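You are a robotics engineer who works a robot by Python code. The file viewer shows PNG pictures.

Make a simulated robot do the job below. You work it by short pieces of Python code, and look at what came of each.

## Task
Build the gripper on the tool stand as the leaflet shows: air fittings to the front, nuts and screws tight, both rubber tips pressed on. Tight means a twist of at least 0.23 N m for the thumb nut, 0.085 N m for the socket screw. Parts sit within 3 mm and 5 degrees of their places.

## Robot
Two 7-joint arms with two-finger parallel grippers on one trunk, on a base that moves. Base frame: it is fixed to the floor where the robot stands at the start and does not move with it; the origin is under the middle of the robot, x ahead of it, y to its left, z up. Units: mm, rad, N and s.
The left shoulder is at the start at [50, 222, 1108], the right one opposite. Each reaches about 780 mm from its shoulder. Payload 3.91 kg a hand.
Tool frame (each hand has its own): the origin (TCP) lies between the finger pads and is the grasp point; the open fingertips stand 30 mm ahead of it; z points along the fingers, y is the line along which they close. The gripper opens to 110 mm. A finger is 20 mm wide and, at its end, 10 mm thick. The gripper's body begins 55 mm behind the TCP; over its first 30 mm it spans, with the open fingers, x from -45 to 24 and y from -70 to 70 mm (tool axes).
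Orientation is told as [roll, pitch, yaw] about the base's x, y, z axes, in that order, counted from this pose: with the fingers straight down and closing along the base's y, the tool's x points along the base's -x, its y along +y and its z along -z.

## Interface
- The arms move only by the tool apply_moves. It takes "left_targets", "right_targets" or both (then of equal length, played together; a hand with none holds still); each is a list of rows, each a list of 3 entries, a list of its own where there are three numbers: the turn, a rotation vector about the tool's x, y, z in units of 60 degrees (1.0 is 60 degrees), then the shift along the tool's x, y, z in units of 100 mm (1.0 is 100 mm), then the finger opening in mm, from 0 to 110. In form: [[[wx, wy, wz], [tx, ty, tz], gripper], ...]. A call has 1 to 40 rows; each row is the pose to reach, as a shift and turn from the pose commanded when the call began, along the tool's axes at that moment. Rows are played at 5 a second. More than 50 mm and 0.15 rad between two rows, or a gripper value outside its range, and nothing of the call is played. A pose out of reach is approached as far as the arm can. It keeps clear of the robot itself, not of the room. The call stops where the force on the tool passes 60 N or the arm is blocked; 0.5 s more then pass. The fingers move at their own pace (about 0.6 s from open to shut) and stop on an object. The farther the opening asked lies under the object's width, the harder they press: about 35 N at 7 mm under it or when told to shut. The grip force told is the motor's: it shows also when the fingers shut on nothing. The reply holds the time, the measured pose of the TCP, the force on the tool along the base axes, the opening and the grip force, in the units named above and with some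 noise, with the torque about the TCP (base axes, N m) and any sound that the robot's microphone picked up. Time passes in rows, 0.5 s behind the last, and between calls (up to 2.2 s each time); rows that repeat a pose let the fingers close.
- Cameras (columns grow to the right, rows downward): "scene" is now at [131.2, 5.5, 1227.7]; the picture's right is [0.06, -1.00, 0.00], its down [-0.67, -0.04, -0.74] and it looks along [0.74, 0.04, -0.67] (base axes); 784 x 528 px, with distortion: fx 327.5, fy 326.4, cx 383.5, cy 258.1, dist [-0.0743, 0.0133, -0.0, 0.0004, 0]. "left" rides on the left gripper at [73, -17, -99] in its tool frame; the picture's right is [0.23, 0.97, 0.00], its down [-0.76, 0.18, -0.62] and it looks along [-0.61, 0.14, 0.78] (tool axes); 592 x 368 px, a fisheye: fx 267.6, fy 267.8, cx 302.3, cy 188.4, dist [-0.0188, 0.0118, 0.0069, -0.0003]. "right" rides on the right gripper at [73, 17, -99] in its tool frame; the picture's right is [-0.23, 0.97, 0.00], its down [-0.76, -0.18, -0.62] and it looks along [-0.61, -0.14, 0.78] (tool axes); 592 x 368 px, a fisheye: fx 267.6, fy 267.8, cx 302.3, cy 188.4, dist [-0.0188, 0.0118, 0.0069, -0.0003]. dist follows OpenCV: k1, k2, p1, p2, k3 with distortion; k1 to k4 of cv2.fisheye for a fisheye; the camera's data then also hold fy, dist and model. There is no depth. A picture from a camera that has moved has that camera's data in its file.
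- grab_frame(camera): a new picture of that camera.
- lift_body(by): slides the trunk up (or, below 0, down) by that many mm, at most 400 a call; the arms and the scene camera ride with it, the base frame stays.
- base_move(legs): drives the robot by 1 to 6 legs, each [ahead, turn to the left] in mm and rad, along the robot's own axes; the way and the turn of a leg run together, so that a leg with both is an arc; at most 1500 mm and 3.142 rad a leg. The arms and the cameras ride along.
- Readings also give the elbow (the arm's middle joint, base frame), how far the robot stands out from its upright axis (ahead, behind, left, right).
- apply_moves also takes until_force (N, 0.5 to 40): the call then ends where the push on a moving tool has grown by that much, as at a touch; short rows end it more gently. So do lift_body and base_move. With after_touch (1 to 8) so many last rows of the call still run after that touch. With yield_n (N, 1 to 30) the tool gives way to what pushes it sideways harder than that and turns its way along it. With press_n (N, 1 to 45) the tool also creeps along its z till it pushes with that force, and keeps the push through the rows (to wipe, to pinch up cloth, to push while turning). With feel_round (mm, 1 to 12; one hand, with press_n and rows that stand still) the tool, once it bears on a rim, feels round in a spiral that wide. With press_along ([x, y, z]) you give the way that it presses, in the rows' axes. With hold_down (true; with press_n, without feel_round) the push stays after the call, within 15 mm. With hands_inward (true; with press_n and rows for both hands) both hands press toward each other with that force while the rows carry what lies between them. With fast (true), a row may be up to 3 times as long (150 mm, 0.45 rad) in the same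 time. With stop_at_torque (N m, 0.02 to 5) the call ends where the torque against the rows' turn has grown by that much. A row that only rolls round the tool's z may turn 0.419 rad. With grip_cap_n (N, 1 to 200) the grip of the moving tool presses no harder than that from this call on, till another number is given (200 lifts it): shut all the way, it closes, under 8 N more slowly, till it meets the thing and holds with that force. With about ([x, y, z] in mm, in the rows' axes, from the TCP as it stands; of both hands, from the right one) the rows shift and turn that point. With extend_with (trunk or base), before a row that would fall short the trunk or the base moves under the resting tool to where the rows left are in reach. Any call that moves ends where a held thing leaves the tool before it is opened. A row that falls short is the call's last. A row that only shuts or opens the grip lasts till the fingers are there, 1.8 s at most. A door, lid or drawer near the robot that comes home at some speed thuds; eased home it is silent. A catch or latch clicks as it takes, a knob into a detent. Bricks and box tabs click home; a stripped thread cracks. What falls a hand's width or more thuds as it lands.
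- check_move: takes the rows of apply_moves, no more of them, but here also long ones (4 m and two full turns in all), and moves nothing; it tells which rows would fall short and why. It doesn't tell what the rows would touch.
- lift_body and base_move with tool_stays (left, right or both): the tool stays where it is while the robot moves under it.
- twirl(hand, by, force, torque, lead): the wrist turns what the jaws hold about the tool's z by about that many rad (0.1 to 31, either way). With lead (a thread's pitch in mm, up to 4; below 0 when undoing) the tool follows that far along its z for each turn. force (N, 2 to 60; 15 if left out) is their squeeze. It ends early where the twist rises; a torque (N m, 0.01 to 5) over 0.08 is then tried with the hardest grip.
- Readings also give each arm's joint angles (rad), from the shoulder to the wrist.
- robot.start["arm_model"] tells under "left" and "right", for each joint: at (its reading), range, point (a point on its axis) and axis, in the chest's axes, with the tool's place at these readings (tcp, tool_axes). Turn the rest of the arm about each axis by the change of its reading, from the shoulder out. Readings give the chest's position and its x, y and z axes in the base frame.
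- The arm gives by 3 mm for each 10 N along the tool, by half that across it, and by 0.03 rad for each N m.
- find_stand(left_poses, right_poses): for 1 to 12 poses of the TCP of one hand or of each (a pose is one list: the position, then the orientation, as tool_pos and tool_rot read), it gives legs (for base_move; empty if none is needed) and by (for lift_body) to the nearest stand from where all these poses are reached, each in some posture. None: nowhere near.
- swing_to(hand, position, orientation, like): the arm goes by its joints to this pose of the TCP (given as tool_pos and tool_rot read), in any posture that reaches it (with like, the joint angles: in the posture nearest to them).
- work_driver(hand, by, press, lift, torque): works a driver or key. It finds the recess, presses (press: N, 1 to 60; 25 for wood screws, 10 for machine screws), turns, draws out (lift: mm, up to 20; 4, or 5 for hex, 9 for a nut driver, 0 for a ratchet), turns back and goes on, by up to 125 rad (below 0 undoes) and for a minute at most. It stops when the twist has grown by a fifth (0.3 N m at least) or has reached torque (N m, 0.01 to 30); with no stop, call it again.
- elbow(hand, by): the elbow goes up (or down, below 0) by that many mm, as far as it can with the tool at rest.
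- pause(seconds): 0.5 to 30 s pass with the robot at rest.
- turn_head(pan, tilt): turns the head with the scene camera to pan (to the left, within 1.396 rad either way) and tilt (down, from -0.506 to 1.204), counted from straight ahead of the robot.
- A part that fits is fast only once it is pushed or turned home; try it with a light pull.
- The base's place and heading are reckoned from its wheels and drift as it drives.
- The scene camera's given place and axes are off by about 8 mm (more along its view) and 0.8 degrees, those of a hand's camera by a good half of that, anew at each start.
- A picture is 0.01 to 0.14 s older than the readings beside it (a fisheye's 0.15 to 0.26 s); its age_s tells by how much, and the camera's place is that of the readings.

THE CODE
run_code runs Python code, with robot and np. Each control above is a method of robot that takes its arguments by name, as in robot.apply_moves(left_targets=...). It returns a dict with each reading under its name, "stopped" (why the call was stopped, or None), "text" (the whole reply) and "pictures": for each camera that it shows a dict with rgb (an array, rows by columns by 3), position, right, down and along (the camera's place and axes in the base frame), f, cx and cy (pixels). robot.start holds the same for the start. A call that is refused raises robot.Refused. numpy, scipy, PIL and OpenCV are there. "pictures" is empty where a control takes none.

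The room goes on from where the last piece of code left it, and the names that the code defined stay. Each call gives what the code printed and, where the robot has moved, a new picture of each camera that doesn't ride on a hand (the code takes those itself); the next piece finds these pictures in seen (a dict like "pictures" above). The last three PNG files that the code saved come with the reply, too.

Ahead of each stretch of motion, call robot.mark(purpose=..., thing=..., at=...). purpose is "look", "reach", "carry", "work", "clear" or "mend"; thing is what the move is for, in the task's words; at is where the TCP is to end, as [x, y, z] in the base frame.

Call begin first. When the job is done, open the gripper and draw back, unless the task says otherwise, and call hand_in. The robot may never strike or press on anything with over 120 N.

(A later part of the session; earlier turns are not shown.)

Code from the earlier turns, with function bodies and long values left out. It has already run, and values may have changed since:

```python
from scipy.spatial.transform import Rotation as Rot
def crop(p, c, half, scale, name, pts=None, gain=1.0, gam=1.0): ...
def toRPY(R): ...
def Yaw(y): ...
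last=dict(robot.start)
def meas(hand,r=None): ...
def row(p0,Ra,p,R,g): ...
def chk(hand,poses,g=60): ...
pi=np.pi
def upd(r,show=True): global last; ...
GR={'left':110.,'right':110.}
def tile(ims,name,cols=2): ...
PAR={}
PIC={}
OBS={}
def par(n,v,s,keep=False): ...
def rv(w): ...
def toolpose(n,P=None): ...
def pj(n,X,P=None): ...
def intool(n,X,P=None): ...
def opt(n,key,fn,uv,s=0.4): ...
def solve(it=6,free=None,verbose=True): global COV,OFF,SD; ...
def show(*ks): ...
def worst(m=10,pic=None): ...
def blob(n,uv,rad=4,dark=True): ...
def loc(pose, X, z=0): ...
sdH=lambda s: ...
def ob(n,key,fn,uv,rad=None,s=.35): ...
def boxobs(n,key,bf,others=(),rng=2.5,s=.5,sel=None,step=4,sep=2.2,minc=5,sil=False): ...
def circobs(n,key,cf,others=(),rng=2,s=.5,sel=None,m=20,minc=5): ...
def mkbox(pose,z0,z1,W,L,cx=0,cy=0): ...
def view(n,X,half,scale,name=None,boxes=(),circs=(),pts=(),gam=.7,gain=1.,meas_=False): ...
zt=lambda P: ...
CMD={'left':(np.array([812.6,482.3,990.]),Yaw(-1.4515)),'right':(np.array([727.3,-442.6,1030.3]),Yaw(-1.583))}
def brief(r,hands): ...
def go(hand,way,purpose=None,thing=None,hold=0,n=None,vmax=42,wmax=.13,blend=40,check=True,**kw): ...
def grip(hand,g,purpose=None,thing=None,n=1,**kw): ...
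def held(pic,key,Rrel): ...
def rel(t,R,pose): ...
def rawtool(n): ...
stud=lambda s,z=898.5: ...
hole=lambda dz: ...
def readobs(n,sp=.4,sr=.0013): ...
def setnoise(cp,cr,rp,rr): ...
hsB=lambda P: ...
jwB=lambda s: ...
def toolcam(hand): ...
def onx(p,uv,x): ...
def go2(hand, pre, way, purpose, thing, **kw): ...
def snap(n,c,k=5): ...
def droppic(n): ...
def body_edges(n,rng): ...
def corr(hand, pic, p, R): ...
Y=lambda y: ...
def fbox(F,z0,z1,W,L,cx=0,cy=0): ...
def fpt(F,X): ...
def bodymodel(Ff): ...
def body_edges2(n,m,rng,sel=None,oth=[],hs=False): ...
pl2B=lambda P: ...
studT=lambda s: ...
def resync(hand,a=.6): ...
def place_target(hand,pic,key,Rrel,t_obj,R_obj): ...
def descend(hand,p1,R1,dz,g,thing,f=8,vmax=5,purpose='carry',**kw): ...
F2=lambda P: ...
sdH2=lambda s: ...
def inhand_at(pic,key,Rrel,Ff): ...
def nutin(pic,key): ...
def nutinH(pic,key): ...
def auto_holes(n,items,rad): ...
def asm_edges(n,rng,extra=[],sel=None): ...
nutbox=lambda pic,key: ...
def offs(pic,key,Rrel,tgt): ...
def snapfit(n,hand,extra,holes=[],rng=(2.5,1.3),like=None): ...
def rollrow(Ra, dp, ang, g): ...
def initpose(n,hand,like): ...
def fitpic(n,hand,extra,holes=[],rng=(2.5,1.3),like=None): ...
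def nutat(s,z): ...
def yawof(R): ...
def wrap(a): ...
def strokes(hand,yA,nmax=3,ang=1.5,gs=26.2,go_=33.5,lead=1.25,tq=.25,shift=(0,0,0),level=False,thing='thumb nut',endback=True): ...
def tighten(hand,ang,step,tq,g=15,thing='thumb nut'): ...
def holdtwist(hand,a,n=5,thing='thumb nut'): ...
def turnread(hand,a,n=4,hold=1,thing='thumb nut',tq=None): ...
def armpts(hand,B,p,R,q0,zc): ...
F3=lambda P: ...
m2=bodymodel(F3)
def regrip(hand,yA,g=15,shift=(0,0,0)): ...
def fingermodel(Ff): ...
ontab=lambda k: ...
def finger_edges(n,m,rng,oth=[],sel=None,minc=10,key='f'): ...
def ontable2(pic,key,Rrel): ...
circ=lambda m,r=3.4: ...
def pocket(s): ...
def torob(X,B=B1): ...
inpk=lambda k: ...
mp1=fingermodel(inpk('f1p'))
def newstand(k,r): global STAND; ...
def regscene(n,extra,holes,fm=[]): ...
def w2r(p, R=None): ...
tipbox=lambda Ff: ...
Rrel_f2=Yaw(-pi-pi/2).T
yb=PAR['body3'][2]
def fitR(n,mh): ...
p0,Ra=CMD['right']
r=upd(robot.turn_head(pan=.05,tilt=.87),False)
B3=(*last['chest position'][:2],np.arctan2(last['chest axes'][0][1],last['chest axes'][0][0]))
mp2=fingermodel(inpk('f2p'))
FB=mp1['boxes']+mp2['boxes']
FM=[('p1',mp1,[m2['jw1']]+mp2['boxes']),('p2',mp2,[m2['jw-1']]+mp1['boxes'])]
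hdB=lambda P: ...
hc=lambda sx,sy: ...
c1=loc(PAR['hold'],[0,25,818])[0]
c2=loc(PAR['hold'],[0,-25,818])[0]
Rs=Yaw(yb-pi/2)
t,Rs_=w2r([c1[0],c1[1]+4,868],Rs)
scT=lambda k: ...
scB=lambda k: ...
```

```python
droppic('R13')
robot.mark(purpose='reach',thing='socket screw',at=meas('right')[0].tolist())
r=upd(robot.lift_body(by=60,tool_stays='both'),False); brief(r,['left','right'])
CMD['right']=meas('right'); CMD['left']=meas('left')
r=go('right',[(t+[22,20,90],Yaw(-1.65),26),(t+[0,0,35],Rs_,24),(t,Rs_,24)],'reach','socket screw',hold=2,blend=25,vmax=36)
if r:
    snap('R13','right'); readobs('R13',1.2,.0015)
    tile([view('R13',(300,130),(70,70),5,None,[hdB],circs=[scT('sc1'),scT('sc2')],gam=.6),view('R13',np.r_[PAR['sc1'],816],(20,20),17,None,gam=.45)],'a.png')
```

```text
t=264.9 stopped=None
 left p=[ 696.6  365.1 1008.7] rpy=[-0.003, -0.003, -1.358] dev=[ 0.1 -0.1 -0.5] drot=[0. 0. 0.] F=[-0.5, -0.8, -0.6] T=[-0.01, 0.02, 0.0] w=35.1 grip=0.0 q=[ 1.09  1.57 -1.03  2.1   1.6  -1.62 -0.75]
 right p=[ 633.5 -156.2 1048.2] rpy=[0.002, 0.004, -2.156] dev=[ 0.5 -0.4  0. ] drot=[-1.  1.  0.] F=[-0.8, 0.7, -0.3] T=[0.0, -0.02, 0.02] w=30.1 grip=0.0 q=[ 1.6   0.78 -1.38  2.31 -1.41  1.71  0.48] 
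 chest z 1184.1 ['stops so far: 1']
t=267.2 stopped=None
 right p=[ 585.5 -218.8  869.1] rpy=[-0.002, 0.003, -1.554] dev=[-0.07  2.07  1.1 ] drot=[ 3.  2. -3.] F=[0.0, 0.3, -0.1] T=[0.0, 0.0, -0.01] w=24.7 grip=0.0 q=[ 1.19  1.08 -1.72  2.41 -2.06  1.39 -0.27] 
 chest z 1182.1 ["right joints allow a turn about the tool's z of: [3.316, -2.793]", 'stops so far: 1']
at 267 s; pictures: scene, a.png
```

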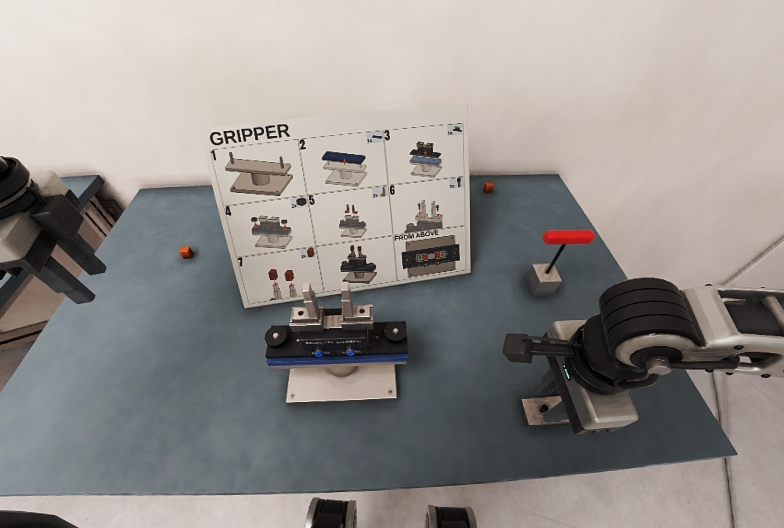

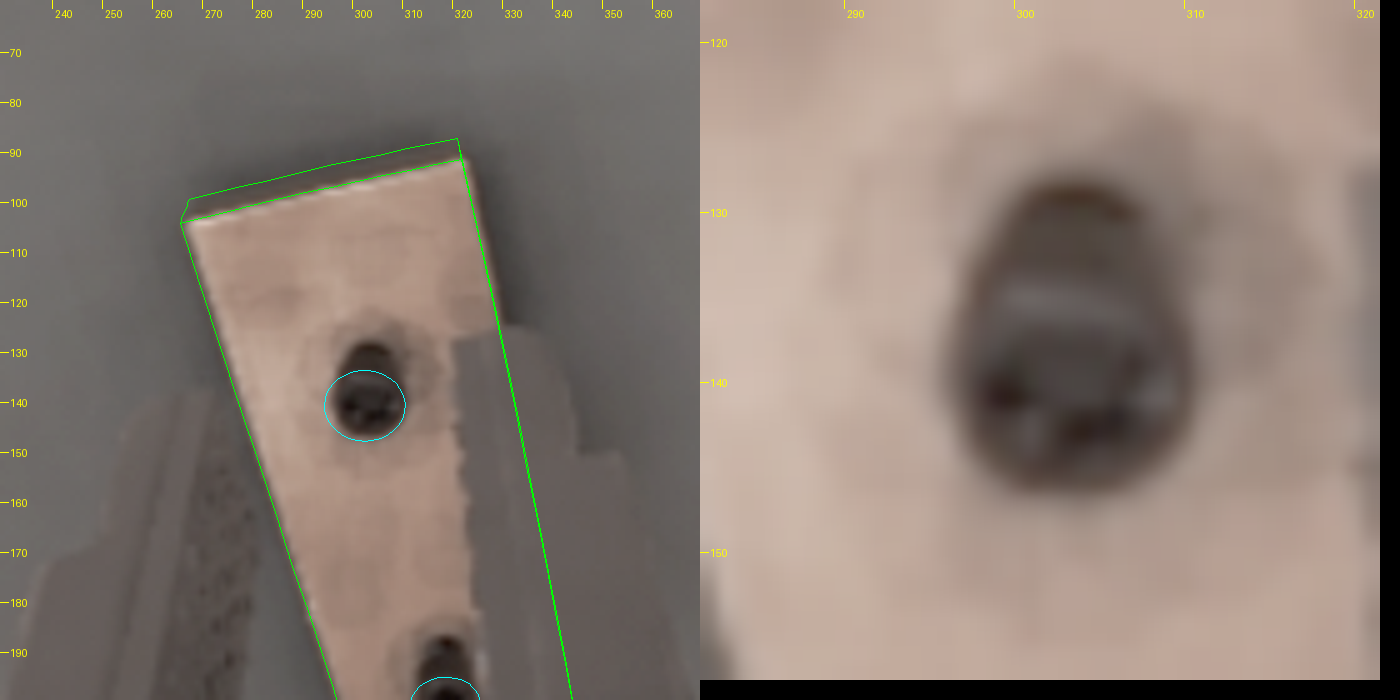

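```python
par('sc_d',[818.5,4.3,5],np.array([2,.2,.3]))
scP=lambda k:(lambda P:np.r_[P[k],P['sc_d'][0]])
for n,k,uv,s in(('R13','sc1',(303.4,140.3),.5),('S35','sc1',(561.2,394.1),.5),('S35','sc2',(597.8,391.2),.5),('R12','sc1',(314.8,127.2),.5),('L22','sc1',(139.1,186.6),.5),('R0','sc1',(227.4,161),.6),('L0','sc1',(49.6,109.2),.6),('L0','sc2',(37.2,108.6),.6),('R1','sc2',(405.9,13.4),.6)): opt(n,k,scP(k),uv,s)
solve(2)
for g in(1.5,1.):
    boxobs('R13','hd',hdB,rng=g,sel=lambda l,u:l[2]==1,sep=.5); circobs('R13','sc1c',scT('sc1'),rng=g,sel=lambda x,o:x[:2]@o[:2]<.2*np.linalg.norm(x[:2])*np.linalg.norm(o[:2])); solve(3)
worst(4,['R13']); show('sc1','sc2','sc_d','hd_d','zt'); print(toolpose('R13')[0],toRPY(toolpose('R13')[1])*1000)
shk=lambda k,z:(lambda P:(np.r_[P[k],z],np.eye(3),2.5))
tile([view('R13',np.r_[PAR['sc1'],816],(20,20),17,None,circs=[scT('sc1'),scB('sc1'),shk('sc1',zt(PAR)+PAR['hd_d'][2])],gam=.45),view('L22',np.r_[PAR['sc1'],816],(12,12),28,None,circs=[scT('sc1'),scB('sc1'),shk('sc1',zt(PAR)+PAR['hd_d'][2])],gam=.45)],'a.png')
```

```text
rms 0.45199518958157575 n 4600 step 0.027576079729035315
rms 0.45108015173755317 n 4646 step 0.0032492027253350516
rms 0.45107910274576146 n 4646 step 0.00019026159949151204
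[(0.4, ('R13', 'read')), (0.3, ('R13', 'sc1c')), (0.3, ('R13', 'hd')), (0.3, ('R13', 'sc1'))]
sc1 [ 586.239 -225.393] +- [0.286 0.454]
sc2 [ 587.762 -274.82 ] +- [0.513 0.583]
sc_d [818.16    4.563   5.   ] +- [0.761 0.121 0.3  ]
hd_d [99.943 36.05   9.136] +- [0.213 0.112 0.44 ]
zt [798.047] +- [0.422]
[ 585.42 -218.95  868.  ] [   -1.8      3.29 -1551.62]
at 267 s; pictures: a.png
```

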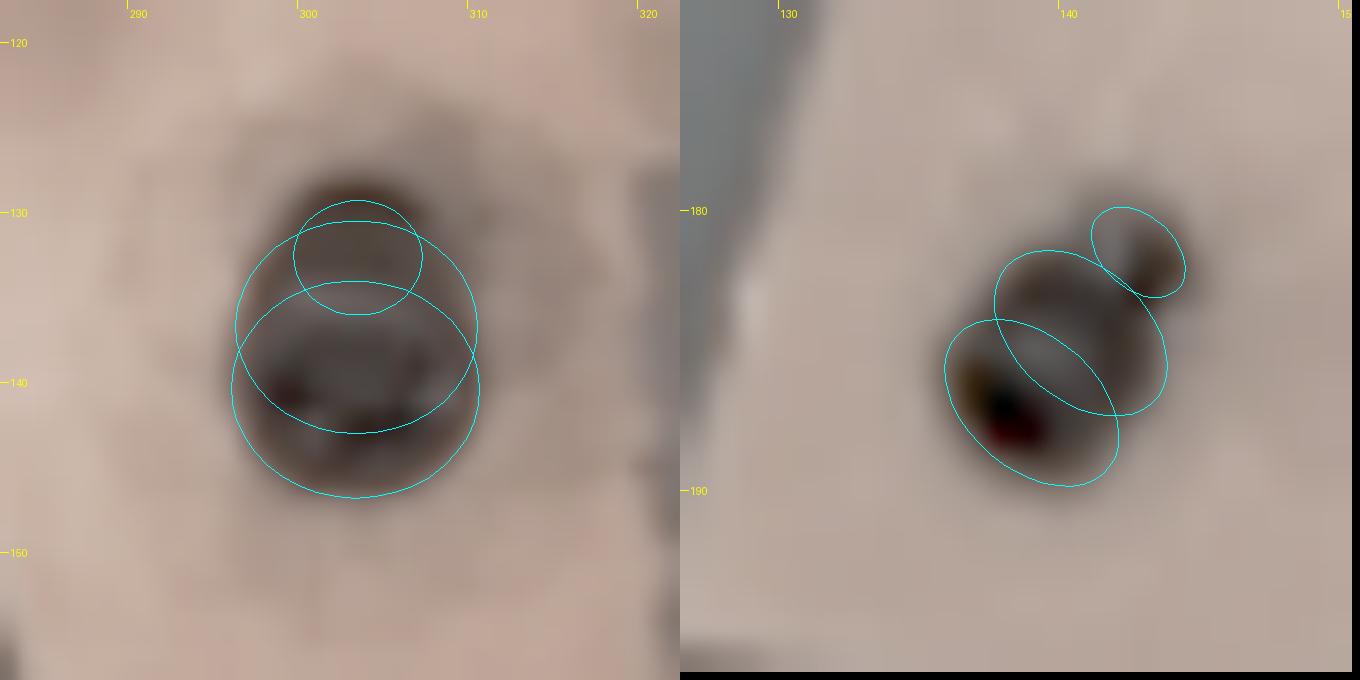

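```python
p,R=corr('right','R13',[PAR['sc1'][0]-.1,PAR['sc1'][1]+4,841.8],Rs); print(p-CMD['right'][0])
p=CMD['right'][0]+(p-CMD['right'][0])*[.8,.75,1]
go('right',[(p+[0,0,14],R,20),(p,R,17)],'reach','socket screw',vmax=14,blend=6,hold=2)
snap('R14','right'); readobs('R14',1.2,.0015); initpose('R14','right','R13')
for g in(3,1.2):
    boxobs('R14','hd',hdB,rng=g,sel=lambda l,u:l[2]==1,sep=.5); solve(3,free=lambda k:k=='n_R14',verbose=False)
t_,R_=toolpose('R14'); print('screw top in tool',R_.T@(scP('sc1')(PAR)-t_),t_)
view('R14',(300,150),(50,45),8,'a.png',[hdB],circs=[scT('sc1')],gam=.5)
```

```text
[  0.72  -2.44 -26.2 ]
t=268.5 stopped=None
 right p=[ 586.5 -220.6  843. ] rpy=[-0.002, -0.002, -1.554] dev=[0.35 2.1  1.2 ] drot=[ 1.  4. -5.] F=[-0.4, -0.7, 0.9] T=[-0.03, 0.06, -0.02] w=18.0 grip=0.1 q=[ 1.13  1.05 -1.75  2.36 -2.14  1.35 -0.27] 
 chest z 1182.1 ["right joints allow a turn about the tool's z of: [3.84, -2.967]", 'stops so far: 1']
screw top in tool [-5.04 -1.03 24.59] [ 587.22 -220.27  842.74]
at 269 s; pictures: scene, a.png
```

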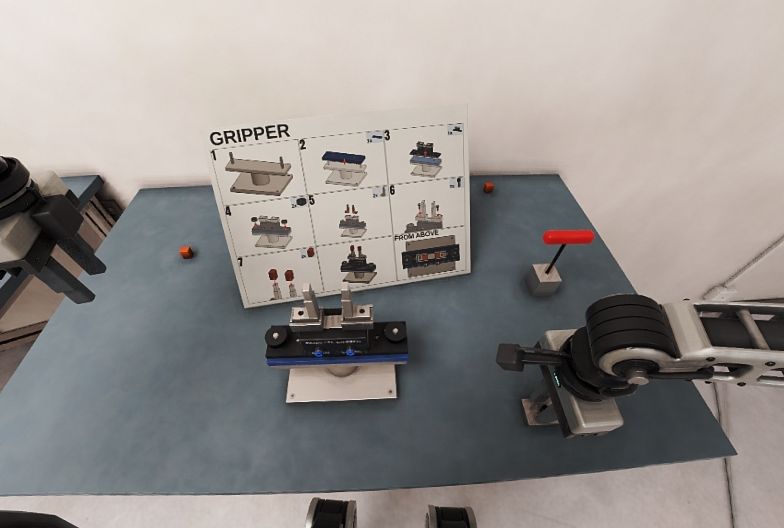

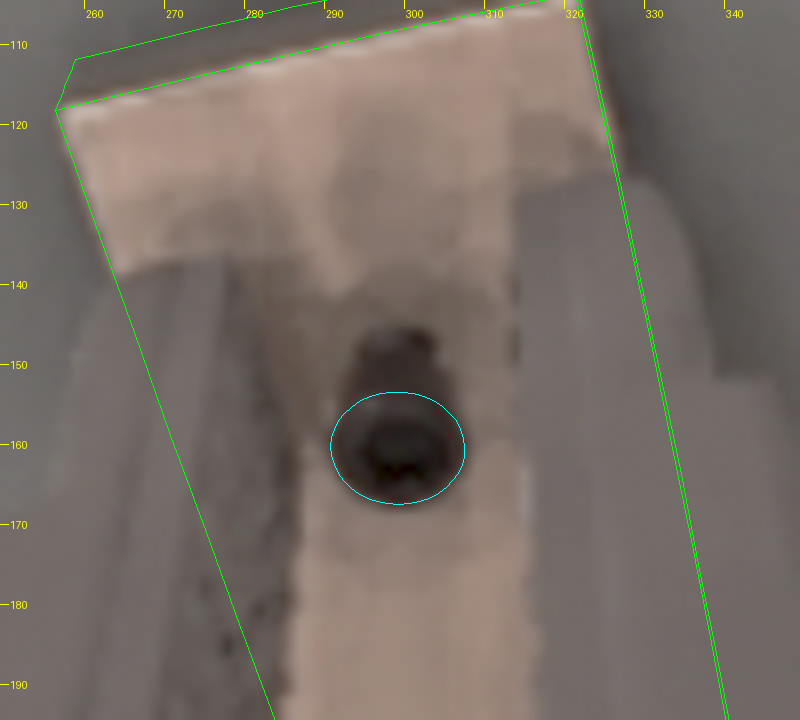

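```python
p0,Ra=CMD['right']; p1=p0+[-.7,-.9,-.8]
robot.mark(purpose='reach',thing='socket screw',at=p1.tolist())
r=upd(robot.apply_moves(right_targets=[row(p0,Ra,p1,Ra,18),row(p0,Ra,p1,Ra,18),row(p0,Ra,p1,Ra,2),row(p0,Ra,p1,Ra,2)]),False); CMD['right']=(p1,Ra); GR['right']=2; brief(r,['right'])
snap('R15','right'); readobs('R15',1.2,.0015); initpose('R15','right','R14')
for g in(3,1.2):
    boxobs('R15','hd',hdB,rng=g,sel=lambda l,u:l[2]==1,sep=.5); solve(3,free=lambda k:k=='n_R15',verbose=False)
t_,R_=toolpose('R15'); e=R_.T@(scP('sc1')(PAR)-t_); print('screw top in tool',e,t_)
view('R15',(300,150),(40,35),10,'a.png',[hdB],circs=[scT('sc1')],gam=.5)
```

```text
t=269.7 stopped=None
 right p=[ 585.2 -223.   843. ] rpy=[-0.002, -0.002, -1.555] dev=[-0.25  0.6   2.  ] drot=[ 1.  4. -6.] F=[0.5, -0.1, -0.4] T=[-0.01, -0.03, 0.0] w=8.9 grip=35.3 q=[ 1.13  1.06 -1.76  2.36 -2.14  1.34 -0.28] 
 chest z 1182.1 ["right joints allow a turn about the tool's z of: [3.491, -2.967]", 'stops so far: 1']
screw top in tool [-2.77  1.53 23.62] [ 584.7  -222.57  841.78]
at 270 s; pictures: scene, a.png
```

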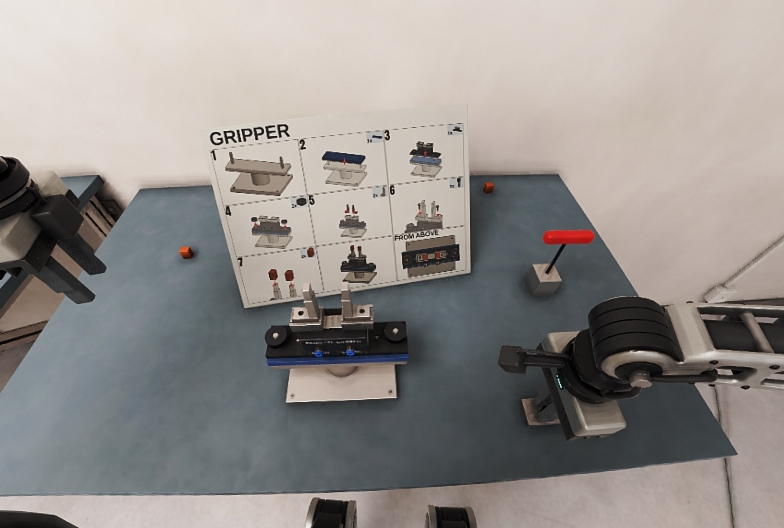

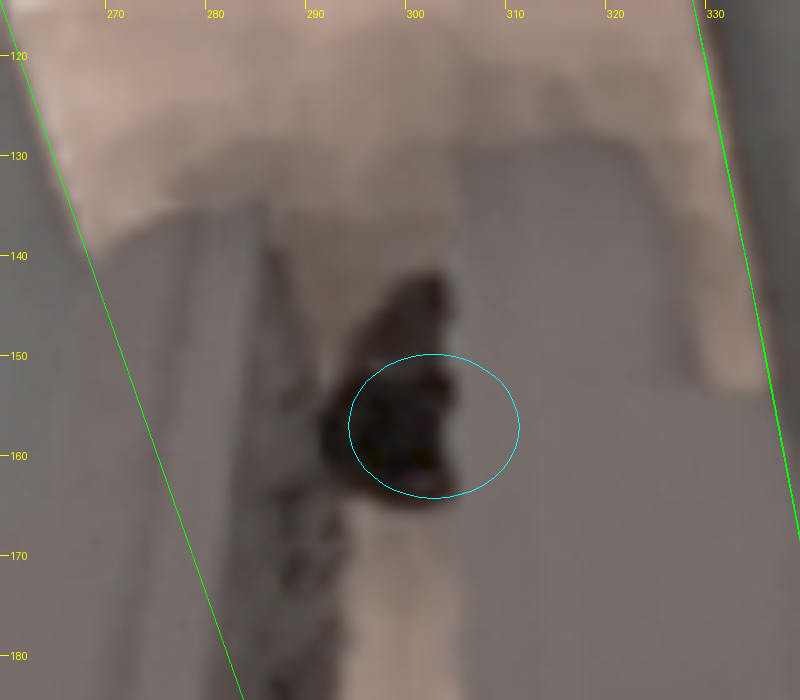

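```python
hole1=lambda:mp1['hole'](PAR)[0]; hole2=lambda:mp2['hole'](PAR)[0]
p0,Ra=CMD['right']; t,Rs_=w2r(hole1()+[0,5,54],Rs); print(t)
Rs_=rv(np.array([-.001,-.003,.003]))@Rs_
r=go('right',[(p0+[.5,0,16],Ra,2),(p0+[3,2,45],Ra,2),([630,-120,1020],Ra,2),([t[0]-8,t[1]-25,1066],Rs_,2),([t[0],t[1],1055],Rs_,2),(t,Rs_,2)],'carry','socket screw',hold=2,blend=25,vmax=36)
snap('R16','right'); readobs('R16',1.2,.0015); snap('S36','scene')
tile([view('R16',(300,140),(70,70),6,None,mp1['boxes']+[m2['jw1']],pts=[hole1()],gam=.6),view('S36',hole1(),(30,35),12,None,mp1['boxes'],gam=.7)],'a.png',2)
```

```text
[ 668.07  103.   1005.2 ]
t=273.4 stopped=None
 right p=[ 669.8  102.2 1007. ] rpy=[0.004, 0.0, -1.554] dev=[ 1.73 -0.8   1.8 ] drot=[ 1. -1. -5.] F=[1.0, 0.3, -0.1] T=[-0.02, -0.05, 0.01] w=8.9 grip=35.1 q=[ 1.57 -0.14 -1.52  1.58 -1.58  1.62  0.05] 
 chest z 1184.3 ["right joints allow a turn about the tool's z of: [2.967, -2.967]", 'stops so far: 1']
at 273 s; pictures: scene, a.png
```

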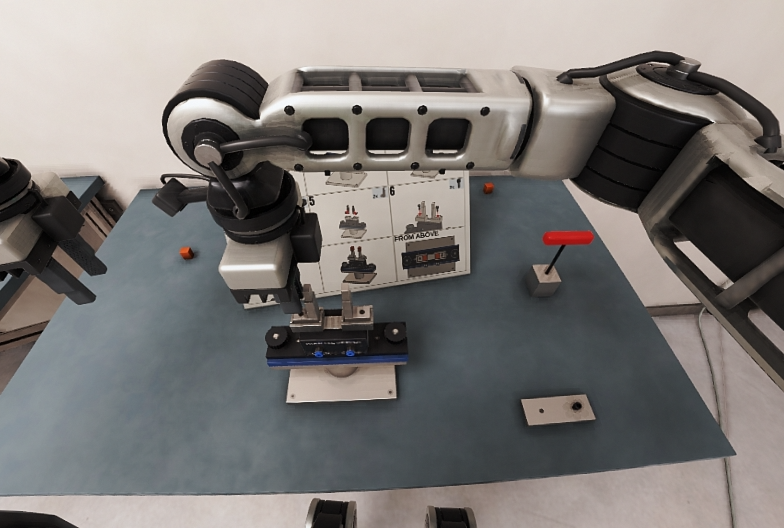

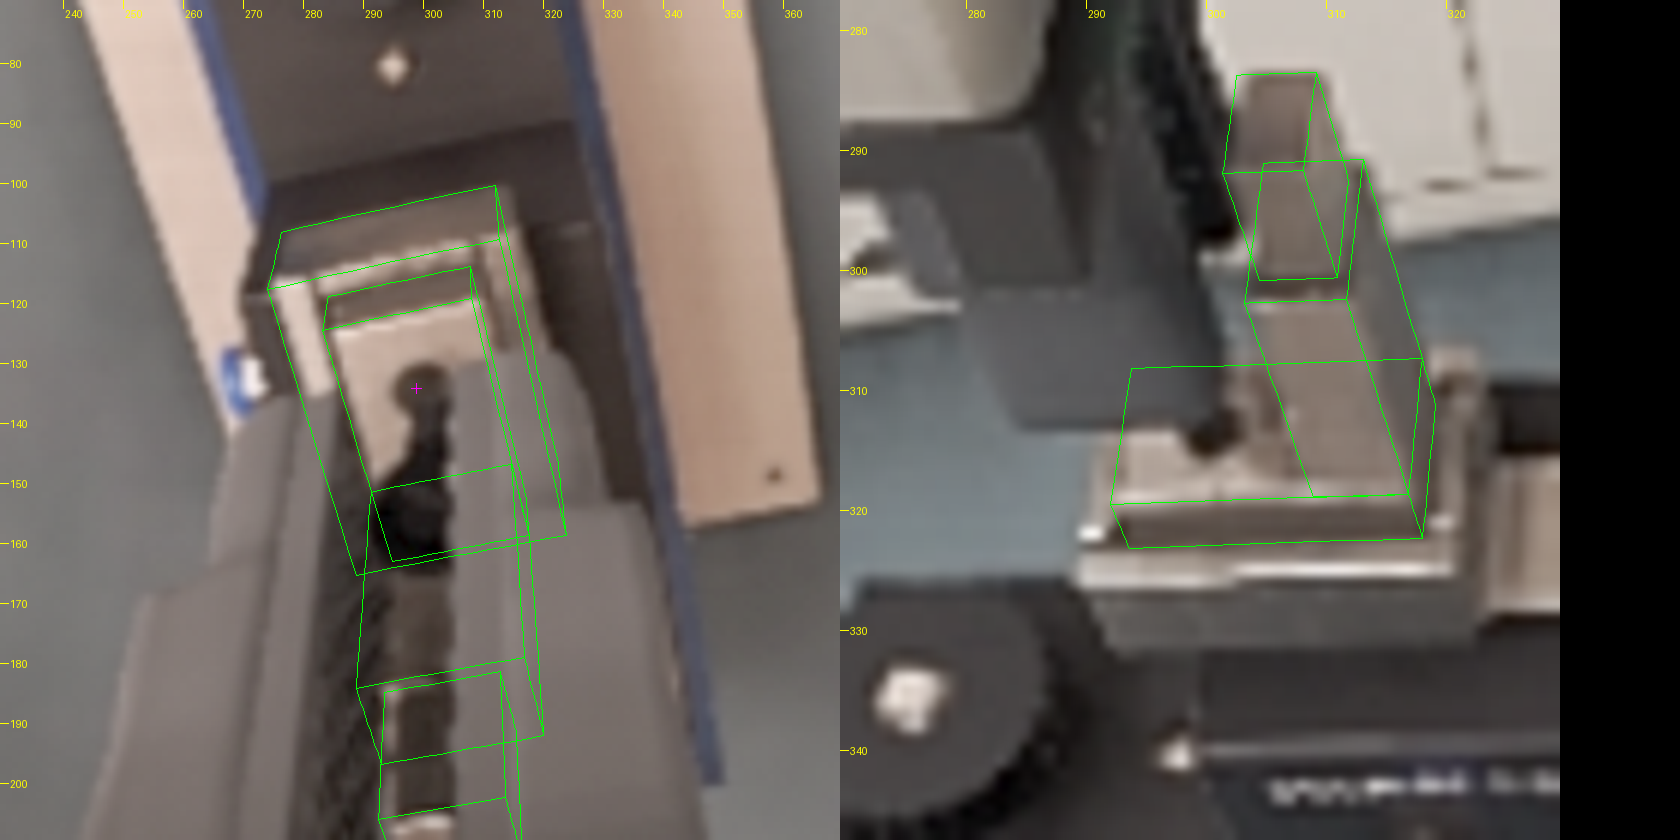

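```python
def fitasm(n,holes,extra=[],rng=(2,1.2),full=False,sel=None):
    fr=None if full else (lambda k:k=='n_'+n)
    for key,fn,rad in holes:
        u=pj(n,fn(PAR))[0]; v=blob(n,u,rad,key[:2]!='st'); print(key,(v-u).round(1),end='; '); opt(n,key,fn,v,.4)
        solve(2,free=lambda k:k=='n_'+n,verbose=False)
    for g in rng:
        asm_edges(n,g,FB+extra,sel=sel)
        for key,m,oth in FM: finger_edges(n,m,g,oth+extra,key=key,sel=sel)
        solve(3,free=fr,verbose=False)
    worst(4,[n])
fitasm('R16',[('sR2',sdH2(-1),3.5),('stL',studT(1),8),('sL2',sdH2(1),3.5),('sL',sdH(1),3.5)],full=True)
t_,R_=toolpose('R16'); print('hole in tool',R_.T@(hole1()-t_),t_,toRPY(R_)*1000)
def screwcirc(pic,e,ax,L=15):
    ax=np.array(ax,float)/np.linalg.norm(ax); t_,R_=toolpose(pic); a=R_@ax; Q=Rot.align_vectors([a],[[0,0,1.]])[0].as_matrix(); c=t_+R_@np.array(e,float)
    return [(c,Q,4.3),(c+5*a,Q,4.3),(c+10*a,Q,2.5),(c+(5+L)*a,Q,2.5)]
tile([view('R16',(300,147),(20,24),18,None,gam=.45),view('R16',(300,147),(20,24),18,None,circs=screwcirc('R16',[-3.2,0,23.8],[0,0,1])+[(hole1(),np.eye(3),3.35)],gam=.45)],'a.png',2)
```

```text
sR2 [ 0.7 -0.1]; stL [ 1.  -0.1]; sL2 [0.2 0.1]; sL [-0.7  0.2]; [(1.1, ('R16', 'stL')), (0.6, ('R16', 'sL2')), (0.6, ('R16', 'bdB')), (0.6, ('R16', 'sL'))]
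hole in tool [-4.48 -0.83 55.23] [ 668.44  102.65 1006.47] [    3.93    -1.07 -1551.24]
at 273 s; pictures: a.png
```

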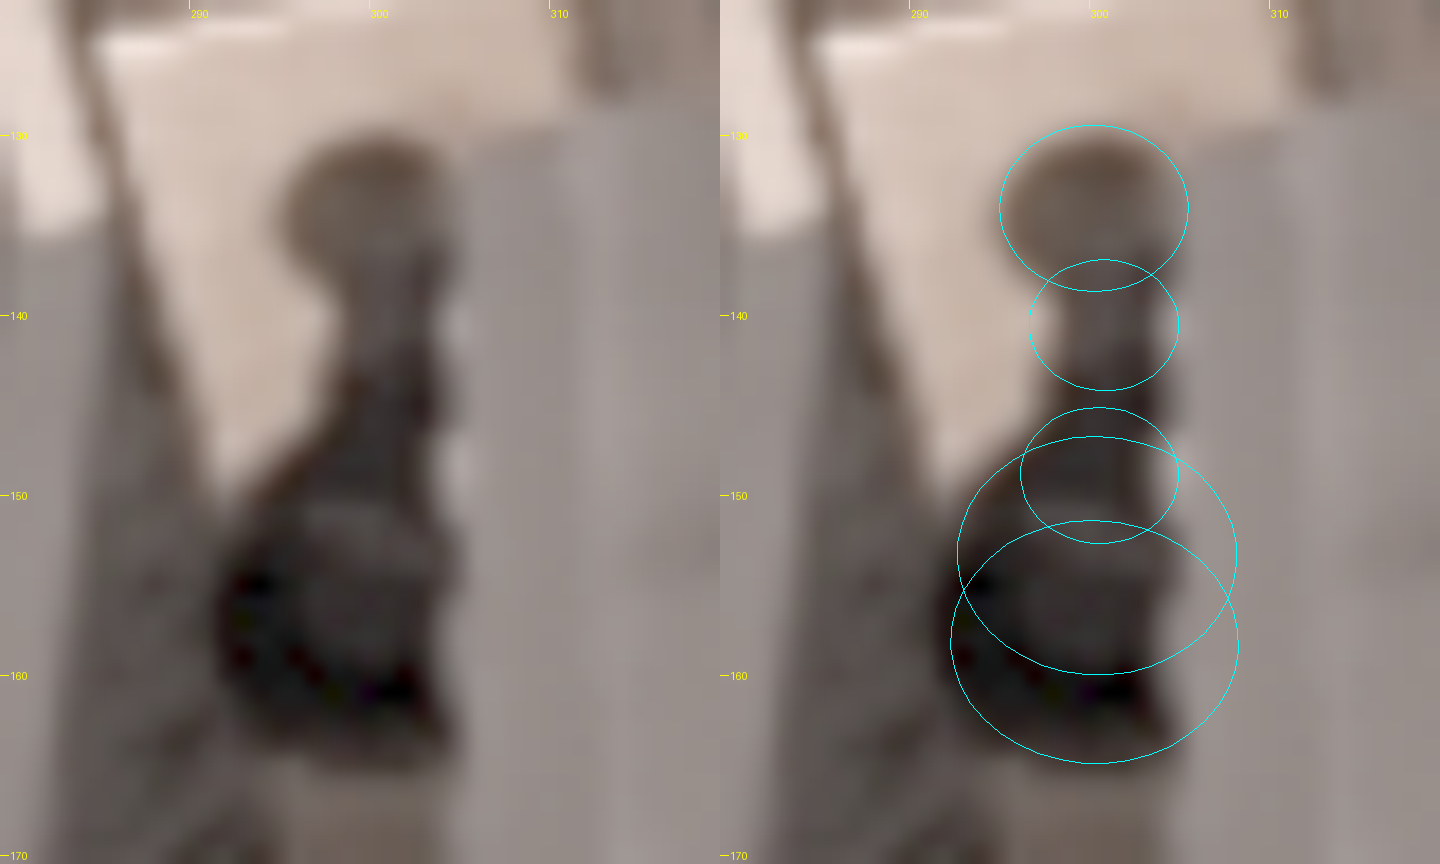

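```python
tipS=np.array([-3.2,.6,43.6]); p0,Ra=CMD['right']
d=hole1()-intool('R16',tipS)[0]; print(d)
go('right',[(p0+[d[0]*.65,d[1]*.65,-8],Ra,2)],'carry','socket screw',n=3,hold=2)
HO=[('sR2',sdH2(-1),3.5),('stL',studT(1),8),('sL2',sdH2(1),3.5),('sL',sdH(1),3.5)]
def snapasm(n,hand,like,holes,**kw):
    snap(n,hand); initpose(n,hand,like); readobs(n,1.2,.0015); fitasm(n,holes,**kw)
snapasm('R17','right','R16',HO)
d=hole1()-intool('R17',tipS)[0]; print('hole - tip',d,toolpose('R17')[0])
view('R17',(300,147),(20,24),16,'a.png',circs=[(hole1(),np.eye(3),3.35)],gam=.45)
```

```text
[ -1.35  -1.32 -11.63]
t=274.5 stopped=None
 right p=[667.8 101.6 998.6] rpy=[0.006, 0.0, -1.554] dev=[ 0.61 -0.54  1.4 ] drot=[ 1. -3. -5.] F=[0.1, -0.1, 0.0] T=[0.0, 0.0, 0.0] w=8.9 grip=35.2 q=[ 1.55 -0.14 -1.54  1.58 -1.59  1.61  0.05] 
 chest z 1184.3 ["right joints allow a turn about the tool's z of: [2.967, -2.967]", 'stops so far: 1']
sR2 [-1.1  0.6]; stL [ 0.1 -0.1]; sL2 [0.1 0.1]; sL [-0.6  0.3]; [(0.8, ('R17', 'stL')), (0.7, ('R17', 'sL2')), (0.7, ('R17', 'sL')), (0.5, ('R17', 'bdB'))]
hole - tip [-0.97 -1.13 -3.01] [667.95 102.42 997.84]
at 275 s; pictures: scene, a.png
```

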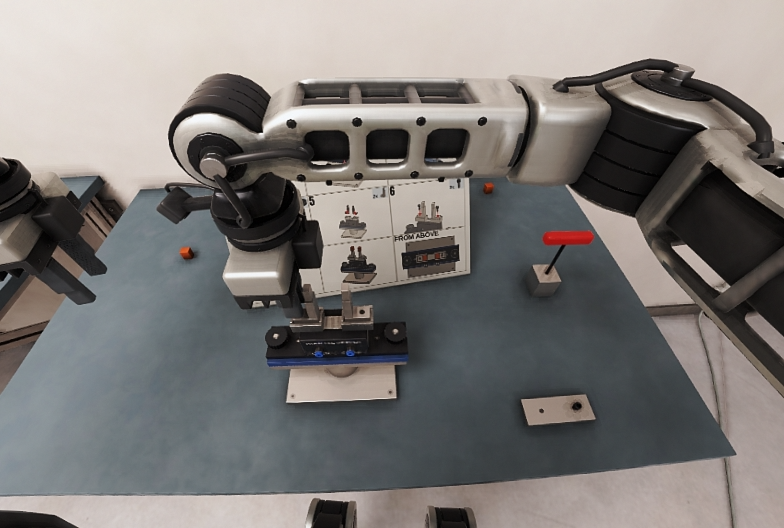

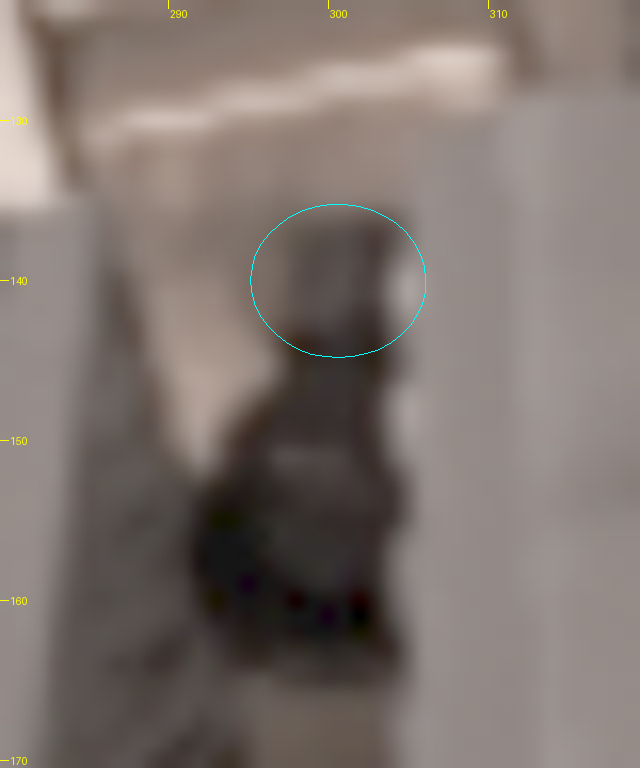

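```python
import inspect
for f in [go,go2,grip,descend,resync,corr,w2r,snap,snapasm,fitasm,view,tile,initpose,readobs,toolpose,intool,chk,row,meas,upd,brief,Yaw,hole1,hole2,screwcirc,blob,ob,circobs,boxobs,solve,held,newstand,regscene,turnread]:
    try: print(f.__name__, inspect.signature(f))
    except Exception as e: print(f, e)
print(CMD, GR)
print(hole1(),hole2())
print({k:np.round(v,3) for k,v in PAR.items() if not k.startswith(('R','L','S')) })
print(HO)
```

```text
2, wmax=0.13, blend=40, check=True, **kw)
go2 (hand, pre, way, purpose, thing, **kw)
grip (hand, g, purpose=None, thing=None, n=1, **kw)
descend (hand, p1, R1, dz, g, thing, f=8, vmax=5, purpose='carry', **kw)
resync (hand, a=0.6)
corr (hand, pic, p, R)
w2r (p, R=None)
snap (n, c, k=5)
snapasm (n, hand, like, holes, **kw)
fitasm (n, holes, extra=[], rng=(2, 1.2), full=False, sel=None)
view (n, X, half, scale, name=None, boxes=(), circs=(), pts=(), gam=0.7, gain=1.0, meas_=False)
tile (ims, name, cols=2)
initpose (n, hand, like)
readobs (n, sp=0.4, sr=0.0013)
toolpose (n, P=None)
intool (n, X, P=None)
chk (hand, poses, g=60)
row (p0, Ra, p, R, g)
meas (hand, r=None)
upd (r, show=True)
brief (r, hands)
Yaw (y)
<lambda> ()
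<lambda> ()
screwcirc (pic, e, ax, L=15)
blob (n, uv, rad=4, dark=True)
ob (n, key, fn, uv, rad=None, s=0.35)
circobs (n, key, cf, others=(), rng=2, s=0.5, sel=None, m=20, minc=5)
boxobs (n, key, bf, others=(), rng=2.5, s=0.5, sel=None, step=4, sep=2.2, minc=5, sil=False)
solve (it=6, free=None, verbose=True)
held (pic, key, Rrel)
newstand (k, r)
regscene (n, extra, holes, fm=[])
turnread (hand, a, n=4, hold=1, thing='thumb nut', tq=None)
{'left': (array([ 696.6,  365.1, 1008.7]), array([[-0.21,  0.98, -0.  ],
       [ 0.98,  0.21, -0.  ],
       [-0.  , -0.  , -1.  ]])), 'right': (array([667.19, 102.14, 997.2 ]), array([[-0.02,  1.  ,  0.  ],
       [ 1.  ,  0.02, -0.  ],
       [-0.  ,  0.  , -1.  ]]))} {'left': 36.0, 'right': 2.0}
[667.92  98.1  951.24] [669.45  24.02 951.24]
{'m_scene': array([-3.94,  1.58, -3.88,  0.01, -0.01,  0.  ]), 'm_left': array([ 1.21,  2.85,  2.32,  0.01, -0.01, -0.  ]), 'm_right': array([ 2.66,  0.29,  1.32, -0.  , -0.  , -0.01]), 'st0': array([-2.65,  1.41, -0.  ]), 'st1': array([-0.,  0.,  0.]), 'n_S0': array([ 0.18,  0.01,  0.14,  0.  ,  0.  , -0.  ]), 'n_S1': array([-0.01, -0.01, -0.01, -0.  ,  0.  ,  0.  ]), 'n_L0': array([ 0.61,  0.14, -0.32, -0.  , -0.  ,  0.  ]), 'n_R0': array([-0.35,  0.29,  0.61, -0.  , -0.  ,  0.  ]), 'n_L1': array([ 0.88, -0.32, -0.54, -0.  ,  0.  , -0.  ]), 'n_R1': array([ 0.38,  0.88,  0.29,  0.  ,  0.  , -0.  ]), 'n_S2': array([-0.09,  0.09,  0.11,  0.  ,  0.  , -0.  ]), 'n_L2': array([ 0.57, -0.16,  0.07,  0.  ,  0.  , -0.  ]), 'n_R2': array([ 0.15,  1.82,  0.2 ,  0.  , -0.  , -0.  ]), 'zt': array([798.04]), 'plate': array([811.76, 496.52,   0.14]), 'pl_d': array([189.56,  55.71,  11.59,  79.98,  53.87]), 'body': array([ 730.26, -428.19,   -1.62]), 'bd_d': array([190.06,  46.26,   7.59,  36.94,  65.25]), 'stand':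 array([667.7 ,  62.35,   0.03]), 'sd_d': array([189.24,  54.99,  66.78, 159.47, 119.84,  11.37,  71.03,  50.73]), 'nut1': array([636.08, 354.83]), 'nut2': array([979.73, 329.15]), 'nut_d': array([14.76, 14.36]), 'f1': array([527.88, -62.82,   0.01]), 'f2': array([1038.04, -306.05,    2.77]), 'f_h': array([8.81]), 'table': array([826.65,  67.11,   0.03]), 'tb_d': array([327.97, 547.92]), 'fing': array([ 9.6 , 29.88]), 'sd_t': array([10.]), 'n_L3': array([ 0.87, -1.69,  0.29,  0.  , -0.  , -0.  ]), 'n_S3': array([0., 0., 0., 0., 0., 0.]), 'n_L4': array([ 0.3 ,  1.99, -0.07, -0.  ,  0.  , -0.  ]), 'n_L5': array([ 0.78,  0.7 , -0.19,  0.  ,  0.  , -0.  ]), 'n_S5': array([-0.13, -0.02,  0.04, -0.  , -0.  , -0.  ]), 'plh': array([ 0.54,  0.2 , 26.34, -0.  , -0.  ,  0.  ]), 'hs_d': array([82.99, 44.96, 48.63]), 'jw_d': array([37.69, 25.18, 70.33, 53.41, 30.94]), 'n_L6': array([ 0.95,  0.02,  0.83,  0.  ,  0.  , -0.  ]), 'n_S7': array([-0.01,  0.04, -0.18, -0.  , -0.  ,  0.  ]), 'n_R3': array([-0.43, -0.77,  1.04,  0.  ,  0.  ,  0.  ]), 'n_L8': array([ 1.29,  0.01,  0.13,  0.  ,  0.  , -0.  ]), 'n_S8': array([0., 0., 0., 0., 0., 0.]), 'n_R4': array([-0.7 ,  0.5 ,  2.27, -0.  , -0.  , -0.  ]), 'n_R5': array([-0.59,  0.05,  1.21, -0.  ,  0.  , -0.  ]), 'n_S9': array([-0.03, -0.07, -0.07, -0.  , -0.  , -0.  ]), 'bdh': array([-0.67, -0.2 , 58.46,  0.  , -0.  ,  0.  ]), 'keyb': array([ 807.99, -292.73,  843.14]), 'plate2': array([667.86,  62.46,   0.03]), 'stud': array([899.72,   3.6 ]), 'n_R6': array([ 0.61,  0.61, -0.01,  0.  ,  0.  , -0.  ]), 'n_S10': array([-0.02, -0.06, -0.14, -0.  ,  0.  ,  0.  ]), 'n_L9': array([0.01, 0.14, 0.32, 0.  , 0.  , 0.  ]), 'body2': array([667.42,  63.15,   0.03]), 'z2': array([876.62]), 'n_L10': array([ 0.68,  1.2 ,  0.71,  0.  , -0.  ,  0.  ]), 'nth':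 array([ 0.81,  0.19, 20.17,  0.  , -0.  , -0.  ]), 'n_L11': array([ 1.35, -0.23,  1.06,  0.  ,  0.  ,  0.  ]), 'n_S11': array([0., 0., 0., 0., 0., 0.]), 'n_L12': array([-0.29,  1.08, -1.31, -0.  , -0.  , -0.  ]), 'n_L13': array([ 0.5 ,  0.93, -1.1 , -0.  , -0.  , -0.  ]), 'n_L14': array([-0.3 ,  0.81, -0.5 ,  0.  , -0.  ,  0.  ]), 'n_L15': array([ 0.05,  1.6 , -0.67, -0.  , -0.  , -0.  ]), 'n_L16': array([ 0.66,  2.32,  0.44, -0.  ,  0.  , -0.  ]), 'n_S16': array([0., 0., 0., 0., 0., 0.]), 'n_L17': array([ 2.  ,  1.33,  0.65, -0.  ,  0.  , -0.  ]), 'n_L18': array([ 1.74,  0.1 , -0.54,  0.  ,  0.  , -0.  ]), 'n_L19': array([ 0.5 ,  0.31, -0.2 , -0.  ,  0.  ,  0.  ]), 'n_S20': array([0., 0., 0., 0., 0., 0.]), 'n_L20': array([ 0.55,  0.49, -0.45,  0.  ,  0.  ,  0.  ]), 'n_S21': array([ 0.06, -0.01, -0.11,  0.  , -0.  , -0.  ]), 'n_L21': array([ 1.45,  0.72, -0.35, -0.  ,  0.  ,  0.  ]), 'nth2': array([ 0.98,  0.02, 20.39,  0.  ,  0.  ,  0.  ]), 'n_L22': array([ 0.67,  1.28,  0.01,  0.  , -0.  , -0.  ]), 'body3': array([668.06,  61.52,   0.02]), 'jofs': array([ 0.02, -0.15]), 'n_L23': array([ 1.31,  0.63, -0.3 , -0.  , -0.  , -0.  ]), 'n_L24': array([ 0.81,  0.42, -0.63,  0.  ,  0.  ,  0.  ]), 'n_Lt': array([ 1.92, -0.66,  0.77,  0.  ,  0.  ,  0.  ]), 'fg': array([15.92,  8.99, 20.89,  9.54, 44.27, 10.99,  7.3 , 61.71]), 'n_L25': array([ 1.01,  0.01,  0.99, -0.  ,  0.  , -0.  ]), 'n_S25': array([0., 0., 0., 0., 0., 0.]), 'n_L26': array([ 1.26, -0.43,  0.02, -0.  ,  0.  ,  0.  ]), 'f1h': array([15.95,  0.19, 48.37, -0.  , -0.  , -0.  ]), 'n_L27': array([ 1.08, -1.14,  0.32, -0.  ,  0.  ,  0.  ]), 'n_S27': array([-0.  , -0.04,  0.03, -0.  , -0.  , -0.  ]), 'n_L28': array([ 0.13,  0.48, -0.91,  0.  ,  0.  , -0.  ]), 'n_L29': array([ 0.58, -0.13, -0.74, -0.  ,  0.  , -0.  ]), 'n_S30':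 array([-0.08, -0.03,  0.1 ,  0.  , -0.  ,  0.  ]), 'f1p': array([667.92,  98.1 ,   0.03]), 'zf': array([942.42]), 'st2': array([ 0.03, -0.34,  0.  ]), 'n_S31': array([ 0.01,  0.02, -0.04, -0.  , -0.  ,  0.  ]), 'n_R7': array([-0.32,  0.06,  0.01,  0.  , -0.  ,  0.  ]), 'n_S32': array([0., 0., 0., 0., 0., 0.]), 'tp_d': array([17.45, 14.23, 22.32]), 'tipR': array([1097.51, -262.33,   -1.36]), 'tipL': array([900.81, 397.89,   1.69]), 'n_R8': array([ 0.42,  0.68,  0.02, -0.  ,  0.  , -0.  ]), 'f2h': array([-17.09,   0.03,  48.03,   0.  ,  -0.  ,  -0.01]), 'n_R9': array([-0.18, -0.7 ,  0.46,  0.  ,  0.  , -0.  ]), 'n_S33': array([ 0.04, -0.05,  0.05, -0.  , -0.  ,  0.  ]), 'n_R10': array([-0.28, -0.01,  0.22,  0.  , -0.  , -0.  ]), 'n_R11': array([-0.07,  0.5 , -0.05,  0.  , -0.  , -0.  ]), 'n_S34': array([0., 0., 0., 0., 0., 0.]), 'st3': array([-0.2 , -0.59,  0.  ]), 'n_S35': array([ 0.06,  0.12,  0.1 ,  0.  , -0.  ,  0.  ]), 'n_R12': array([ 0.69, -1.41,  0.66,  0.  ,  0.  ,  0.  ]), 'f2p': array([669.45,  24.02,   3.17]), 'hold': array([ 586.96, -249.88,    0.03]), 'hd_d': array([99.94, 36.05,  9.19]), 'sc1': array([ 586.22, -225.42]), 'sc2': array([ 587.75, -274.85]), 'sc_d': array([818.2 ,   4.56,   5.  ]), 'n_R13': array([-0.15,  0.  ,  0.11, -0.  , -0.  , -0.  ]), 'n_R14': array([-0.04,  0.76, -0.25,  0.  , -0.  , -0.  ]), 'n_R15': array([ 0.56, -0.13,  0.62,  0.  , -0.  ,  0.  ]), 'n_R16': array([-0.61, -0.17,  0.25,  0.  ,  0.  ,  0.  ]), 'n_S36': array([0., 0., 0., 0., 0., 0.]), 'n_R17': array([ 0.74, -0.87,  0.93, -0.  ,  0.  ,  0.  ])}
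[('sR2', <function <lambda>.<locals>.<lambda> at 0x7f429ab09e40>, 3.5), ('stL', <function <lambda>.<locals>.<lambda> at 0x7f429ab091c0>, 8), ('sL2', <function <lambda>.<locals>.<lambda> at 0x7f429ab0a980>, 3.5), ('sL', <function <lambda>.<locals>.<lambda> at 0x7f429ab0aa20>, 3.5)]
at 275 s; pictures: none, as the robot has not moved
```

```python
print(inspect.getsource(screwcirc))
t,R=toolpose('R17'); print(t,toRPY(R))
print(tipS, t+R@np.array(tipS), hole1())
im=view('R17',hole1()+np.array([0,0,8]),50,10,None,[],pts=[hole1(),t+R@np.array(tipS)])
tile([im],'a.png',1)
print(meas('right'))
print(last['text'])
```

```text
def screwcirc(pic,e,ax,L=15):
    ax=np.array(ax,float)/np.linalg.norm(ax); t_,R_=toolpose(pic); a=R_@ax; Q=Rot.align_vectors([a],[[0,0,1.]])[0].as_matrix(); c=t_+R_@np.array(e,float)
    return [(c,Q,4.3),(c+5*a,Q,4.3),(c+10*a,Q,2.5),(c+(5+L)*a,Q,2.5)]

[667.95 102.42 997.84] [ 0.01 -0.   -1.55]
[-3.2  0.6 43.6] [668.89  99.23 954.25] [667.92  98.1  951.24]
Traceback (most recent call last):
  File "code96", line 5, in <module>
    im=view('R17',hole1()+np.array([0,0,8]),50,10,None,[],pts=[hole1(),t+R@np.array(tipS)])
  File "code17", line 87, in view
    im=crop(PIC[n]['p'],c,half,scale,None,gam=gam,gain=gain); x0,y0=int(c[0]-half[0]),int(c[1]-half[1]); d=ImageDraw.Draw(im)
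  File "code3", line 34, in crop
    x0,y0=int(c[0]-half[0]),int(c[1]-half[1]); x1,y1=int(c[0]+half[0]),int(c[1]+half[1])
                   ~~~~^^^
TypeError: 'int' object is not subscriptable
at 275 s; pictures: none, as the robot has not moved
```

```python
im=view('R17',hole1()+np.array([0,0,8]),(60,50),10,None,[],pts=[hole1(),t+R@np.array(tipS)])
snap('R17b','right')
im2=crop(PIC['R17b']['p'],pj('R17',hole1()+np.array([0,0,8.]),PAR),(60,50),10,None,gam=.7)
tile([im,im2],'a.png',1)
print(meas('right'))
print(last['text'])
```

```text
Traceback (most recent call last):
  File "code97", line 4, in <module>
    im2=crop(PIC['R17b']['p'],pj('R17',hole1()+np.array([0,0,8.]),PAR),(60,50),10,None,gam=.7)
  File "code3", line 34, in crop
    x0,y0=int(c[0]-half[0]),int(c[1]-half[1]); x1,y1=int(c[0]+half[0]),int(c[1]+half[1])
          ~~~^^^^^^^^^^^^^^
TypeError: only length-1 arrays can be converted to Python scalars
at 275 s; pictures: none, as the robot has not moved
```

```python
c=np.ravel(pj('R17',hole1()+np.array([0,0,8.]),PAR))
im2=crop(PIC['R17b']['p'],c,(60,50),10,None,gam=.7)
tile([im,im2],'a.png',1)
print(meas('right'))
print(last['text'])
```

```text
(array([667.8, 101.6, 998.6]), array([[-0.02,  1.  ,  0.01],
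       [ 1.  ,  0.02,  0.  ],
       [ 0.  ,  0.01, -1.  ]]))
clock: 274.5
left_tool_pos: [696.6, 365.1, 1009.3]
left_tool_rot: [-0.003, -0.003, -1.358]
left_wrist_force: [0.2, -0.1, -0.1]
left_mean force: [0.12, -0.08, 0.37]
left_wrist_torque: [0.0, -0.02, 0.0]
left_gripper_width: 35.1
left_finger_force: 0.2
left_joint angles: [1.089, 1.566, -1.03, 2.098, 1.602, -1.623, -0.752]
left_elbow: [447.9, 510.2, 1184.6]
right_tool_pos: [667.8, 101.6, 998.6]
right_tool_rot: [0.006, 0.0, -1.554]
right_wrist_force: [0.1, -0.1, 0.0]
right_mean force: [0.34, -0.11, -0.13]
right_wrist_torque: [0.0, 0.0, 0.0]
right_gripper_width: 8.9
right_finger_force: 35.2
right_joint angles: [1.552, -0.138, -1.538, 1.578, -1.593, 1.607, 0.054]
right_elbow: [668.0, -185.4, 1178.1]
right joints allow a turn about the tool's z of: [2.967, -2.967]
trunk travel left (down, up): [-427.0, 55.0]
robot x, y, heading: [339.1, 1.5, -0.068]
stands out: [393.0, 293.0, 580.0, 293.0]
chest position: [338.3, -0.1, 1184.3]
chest axes: [[0.9973, -0.0733, 0.0], [0.0733, 0.9973, 0.0], [0.0, 0.0, 1.0]]
head pan, tilt: [0.051, 0.869]
stops so far: 1
at 275 s; pictures: a.png
```

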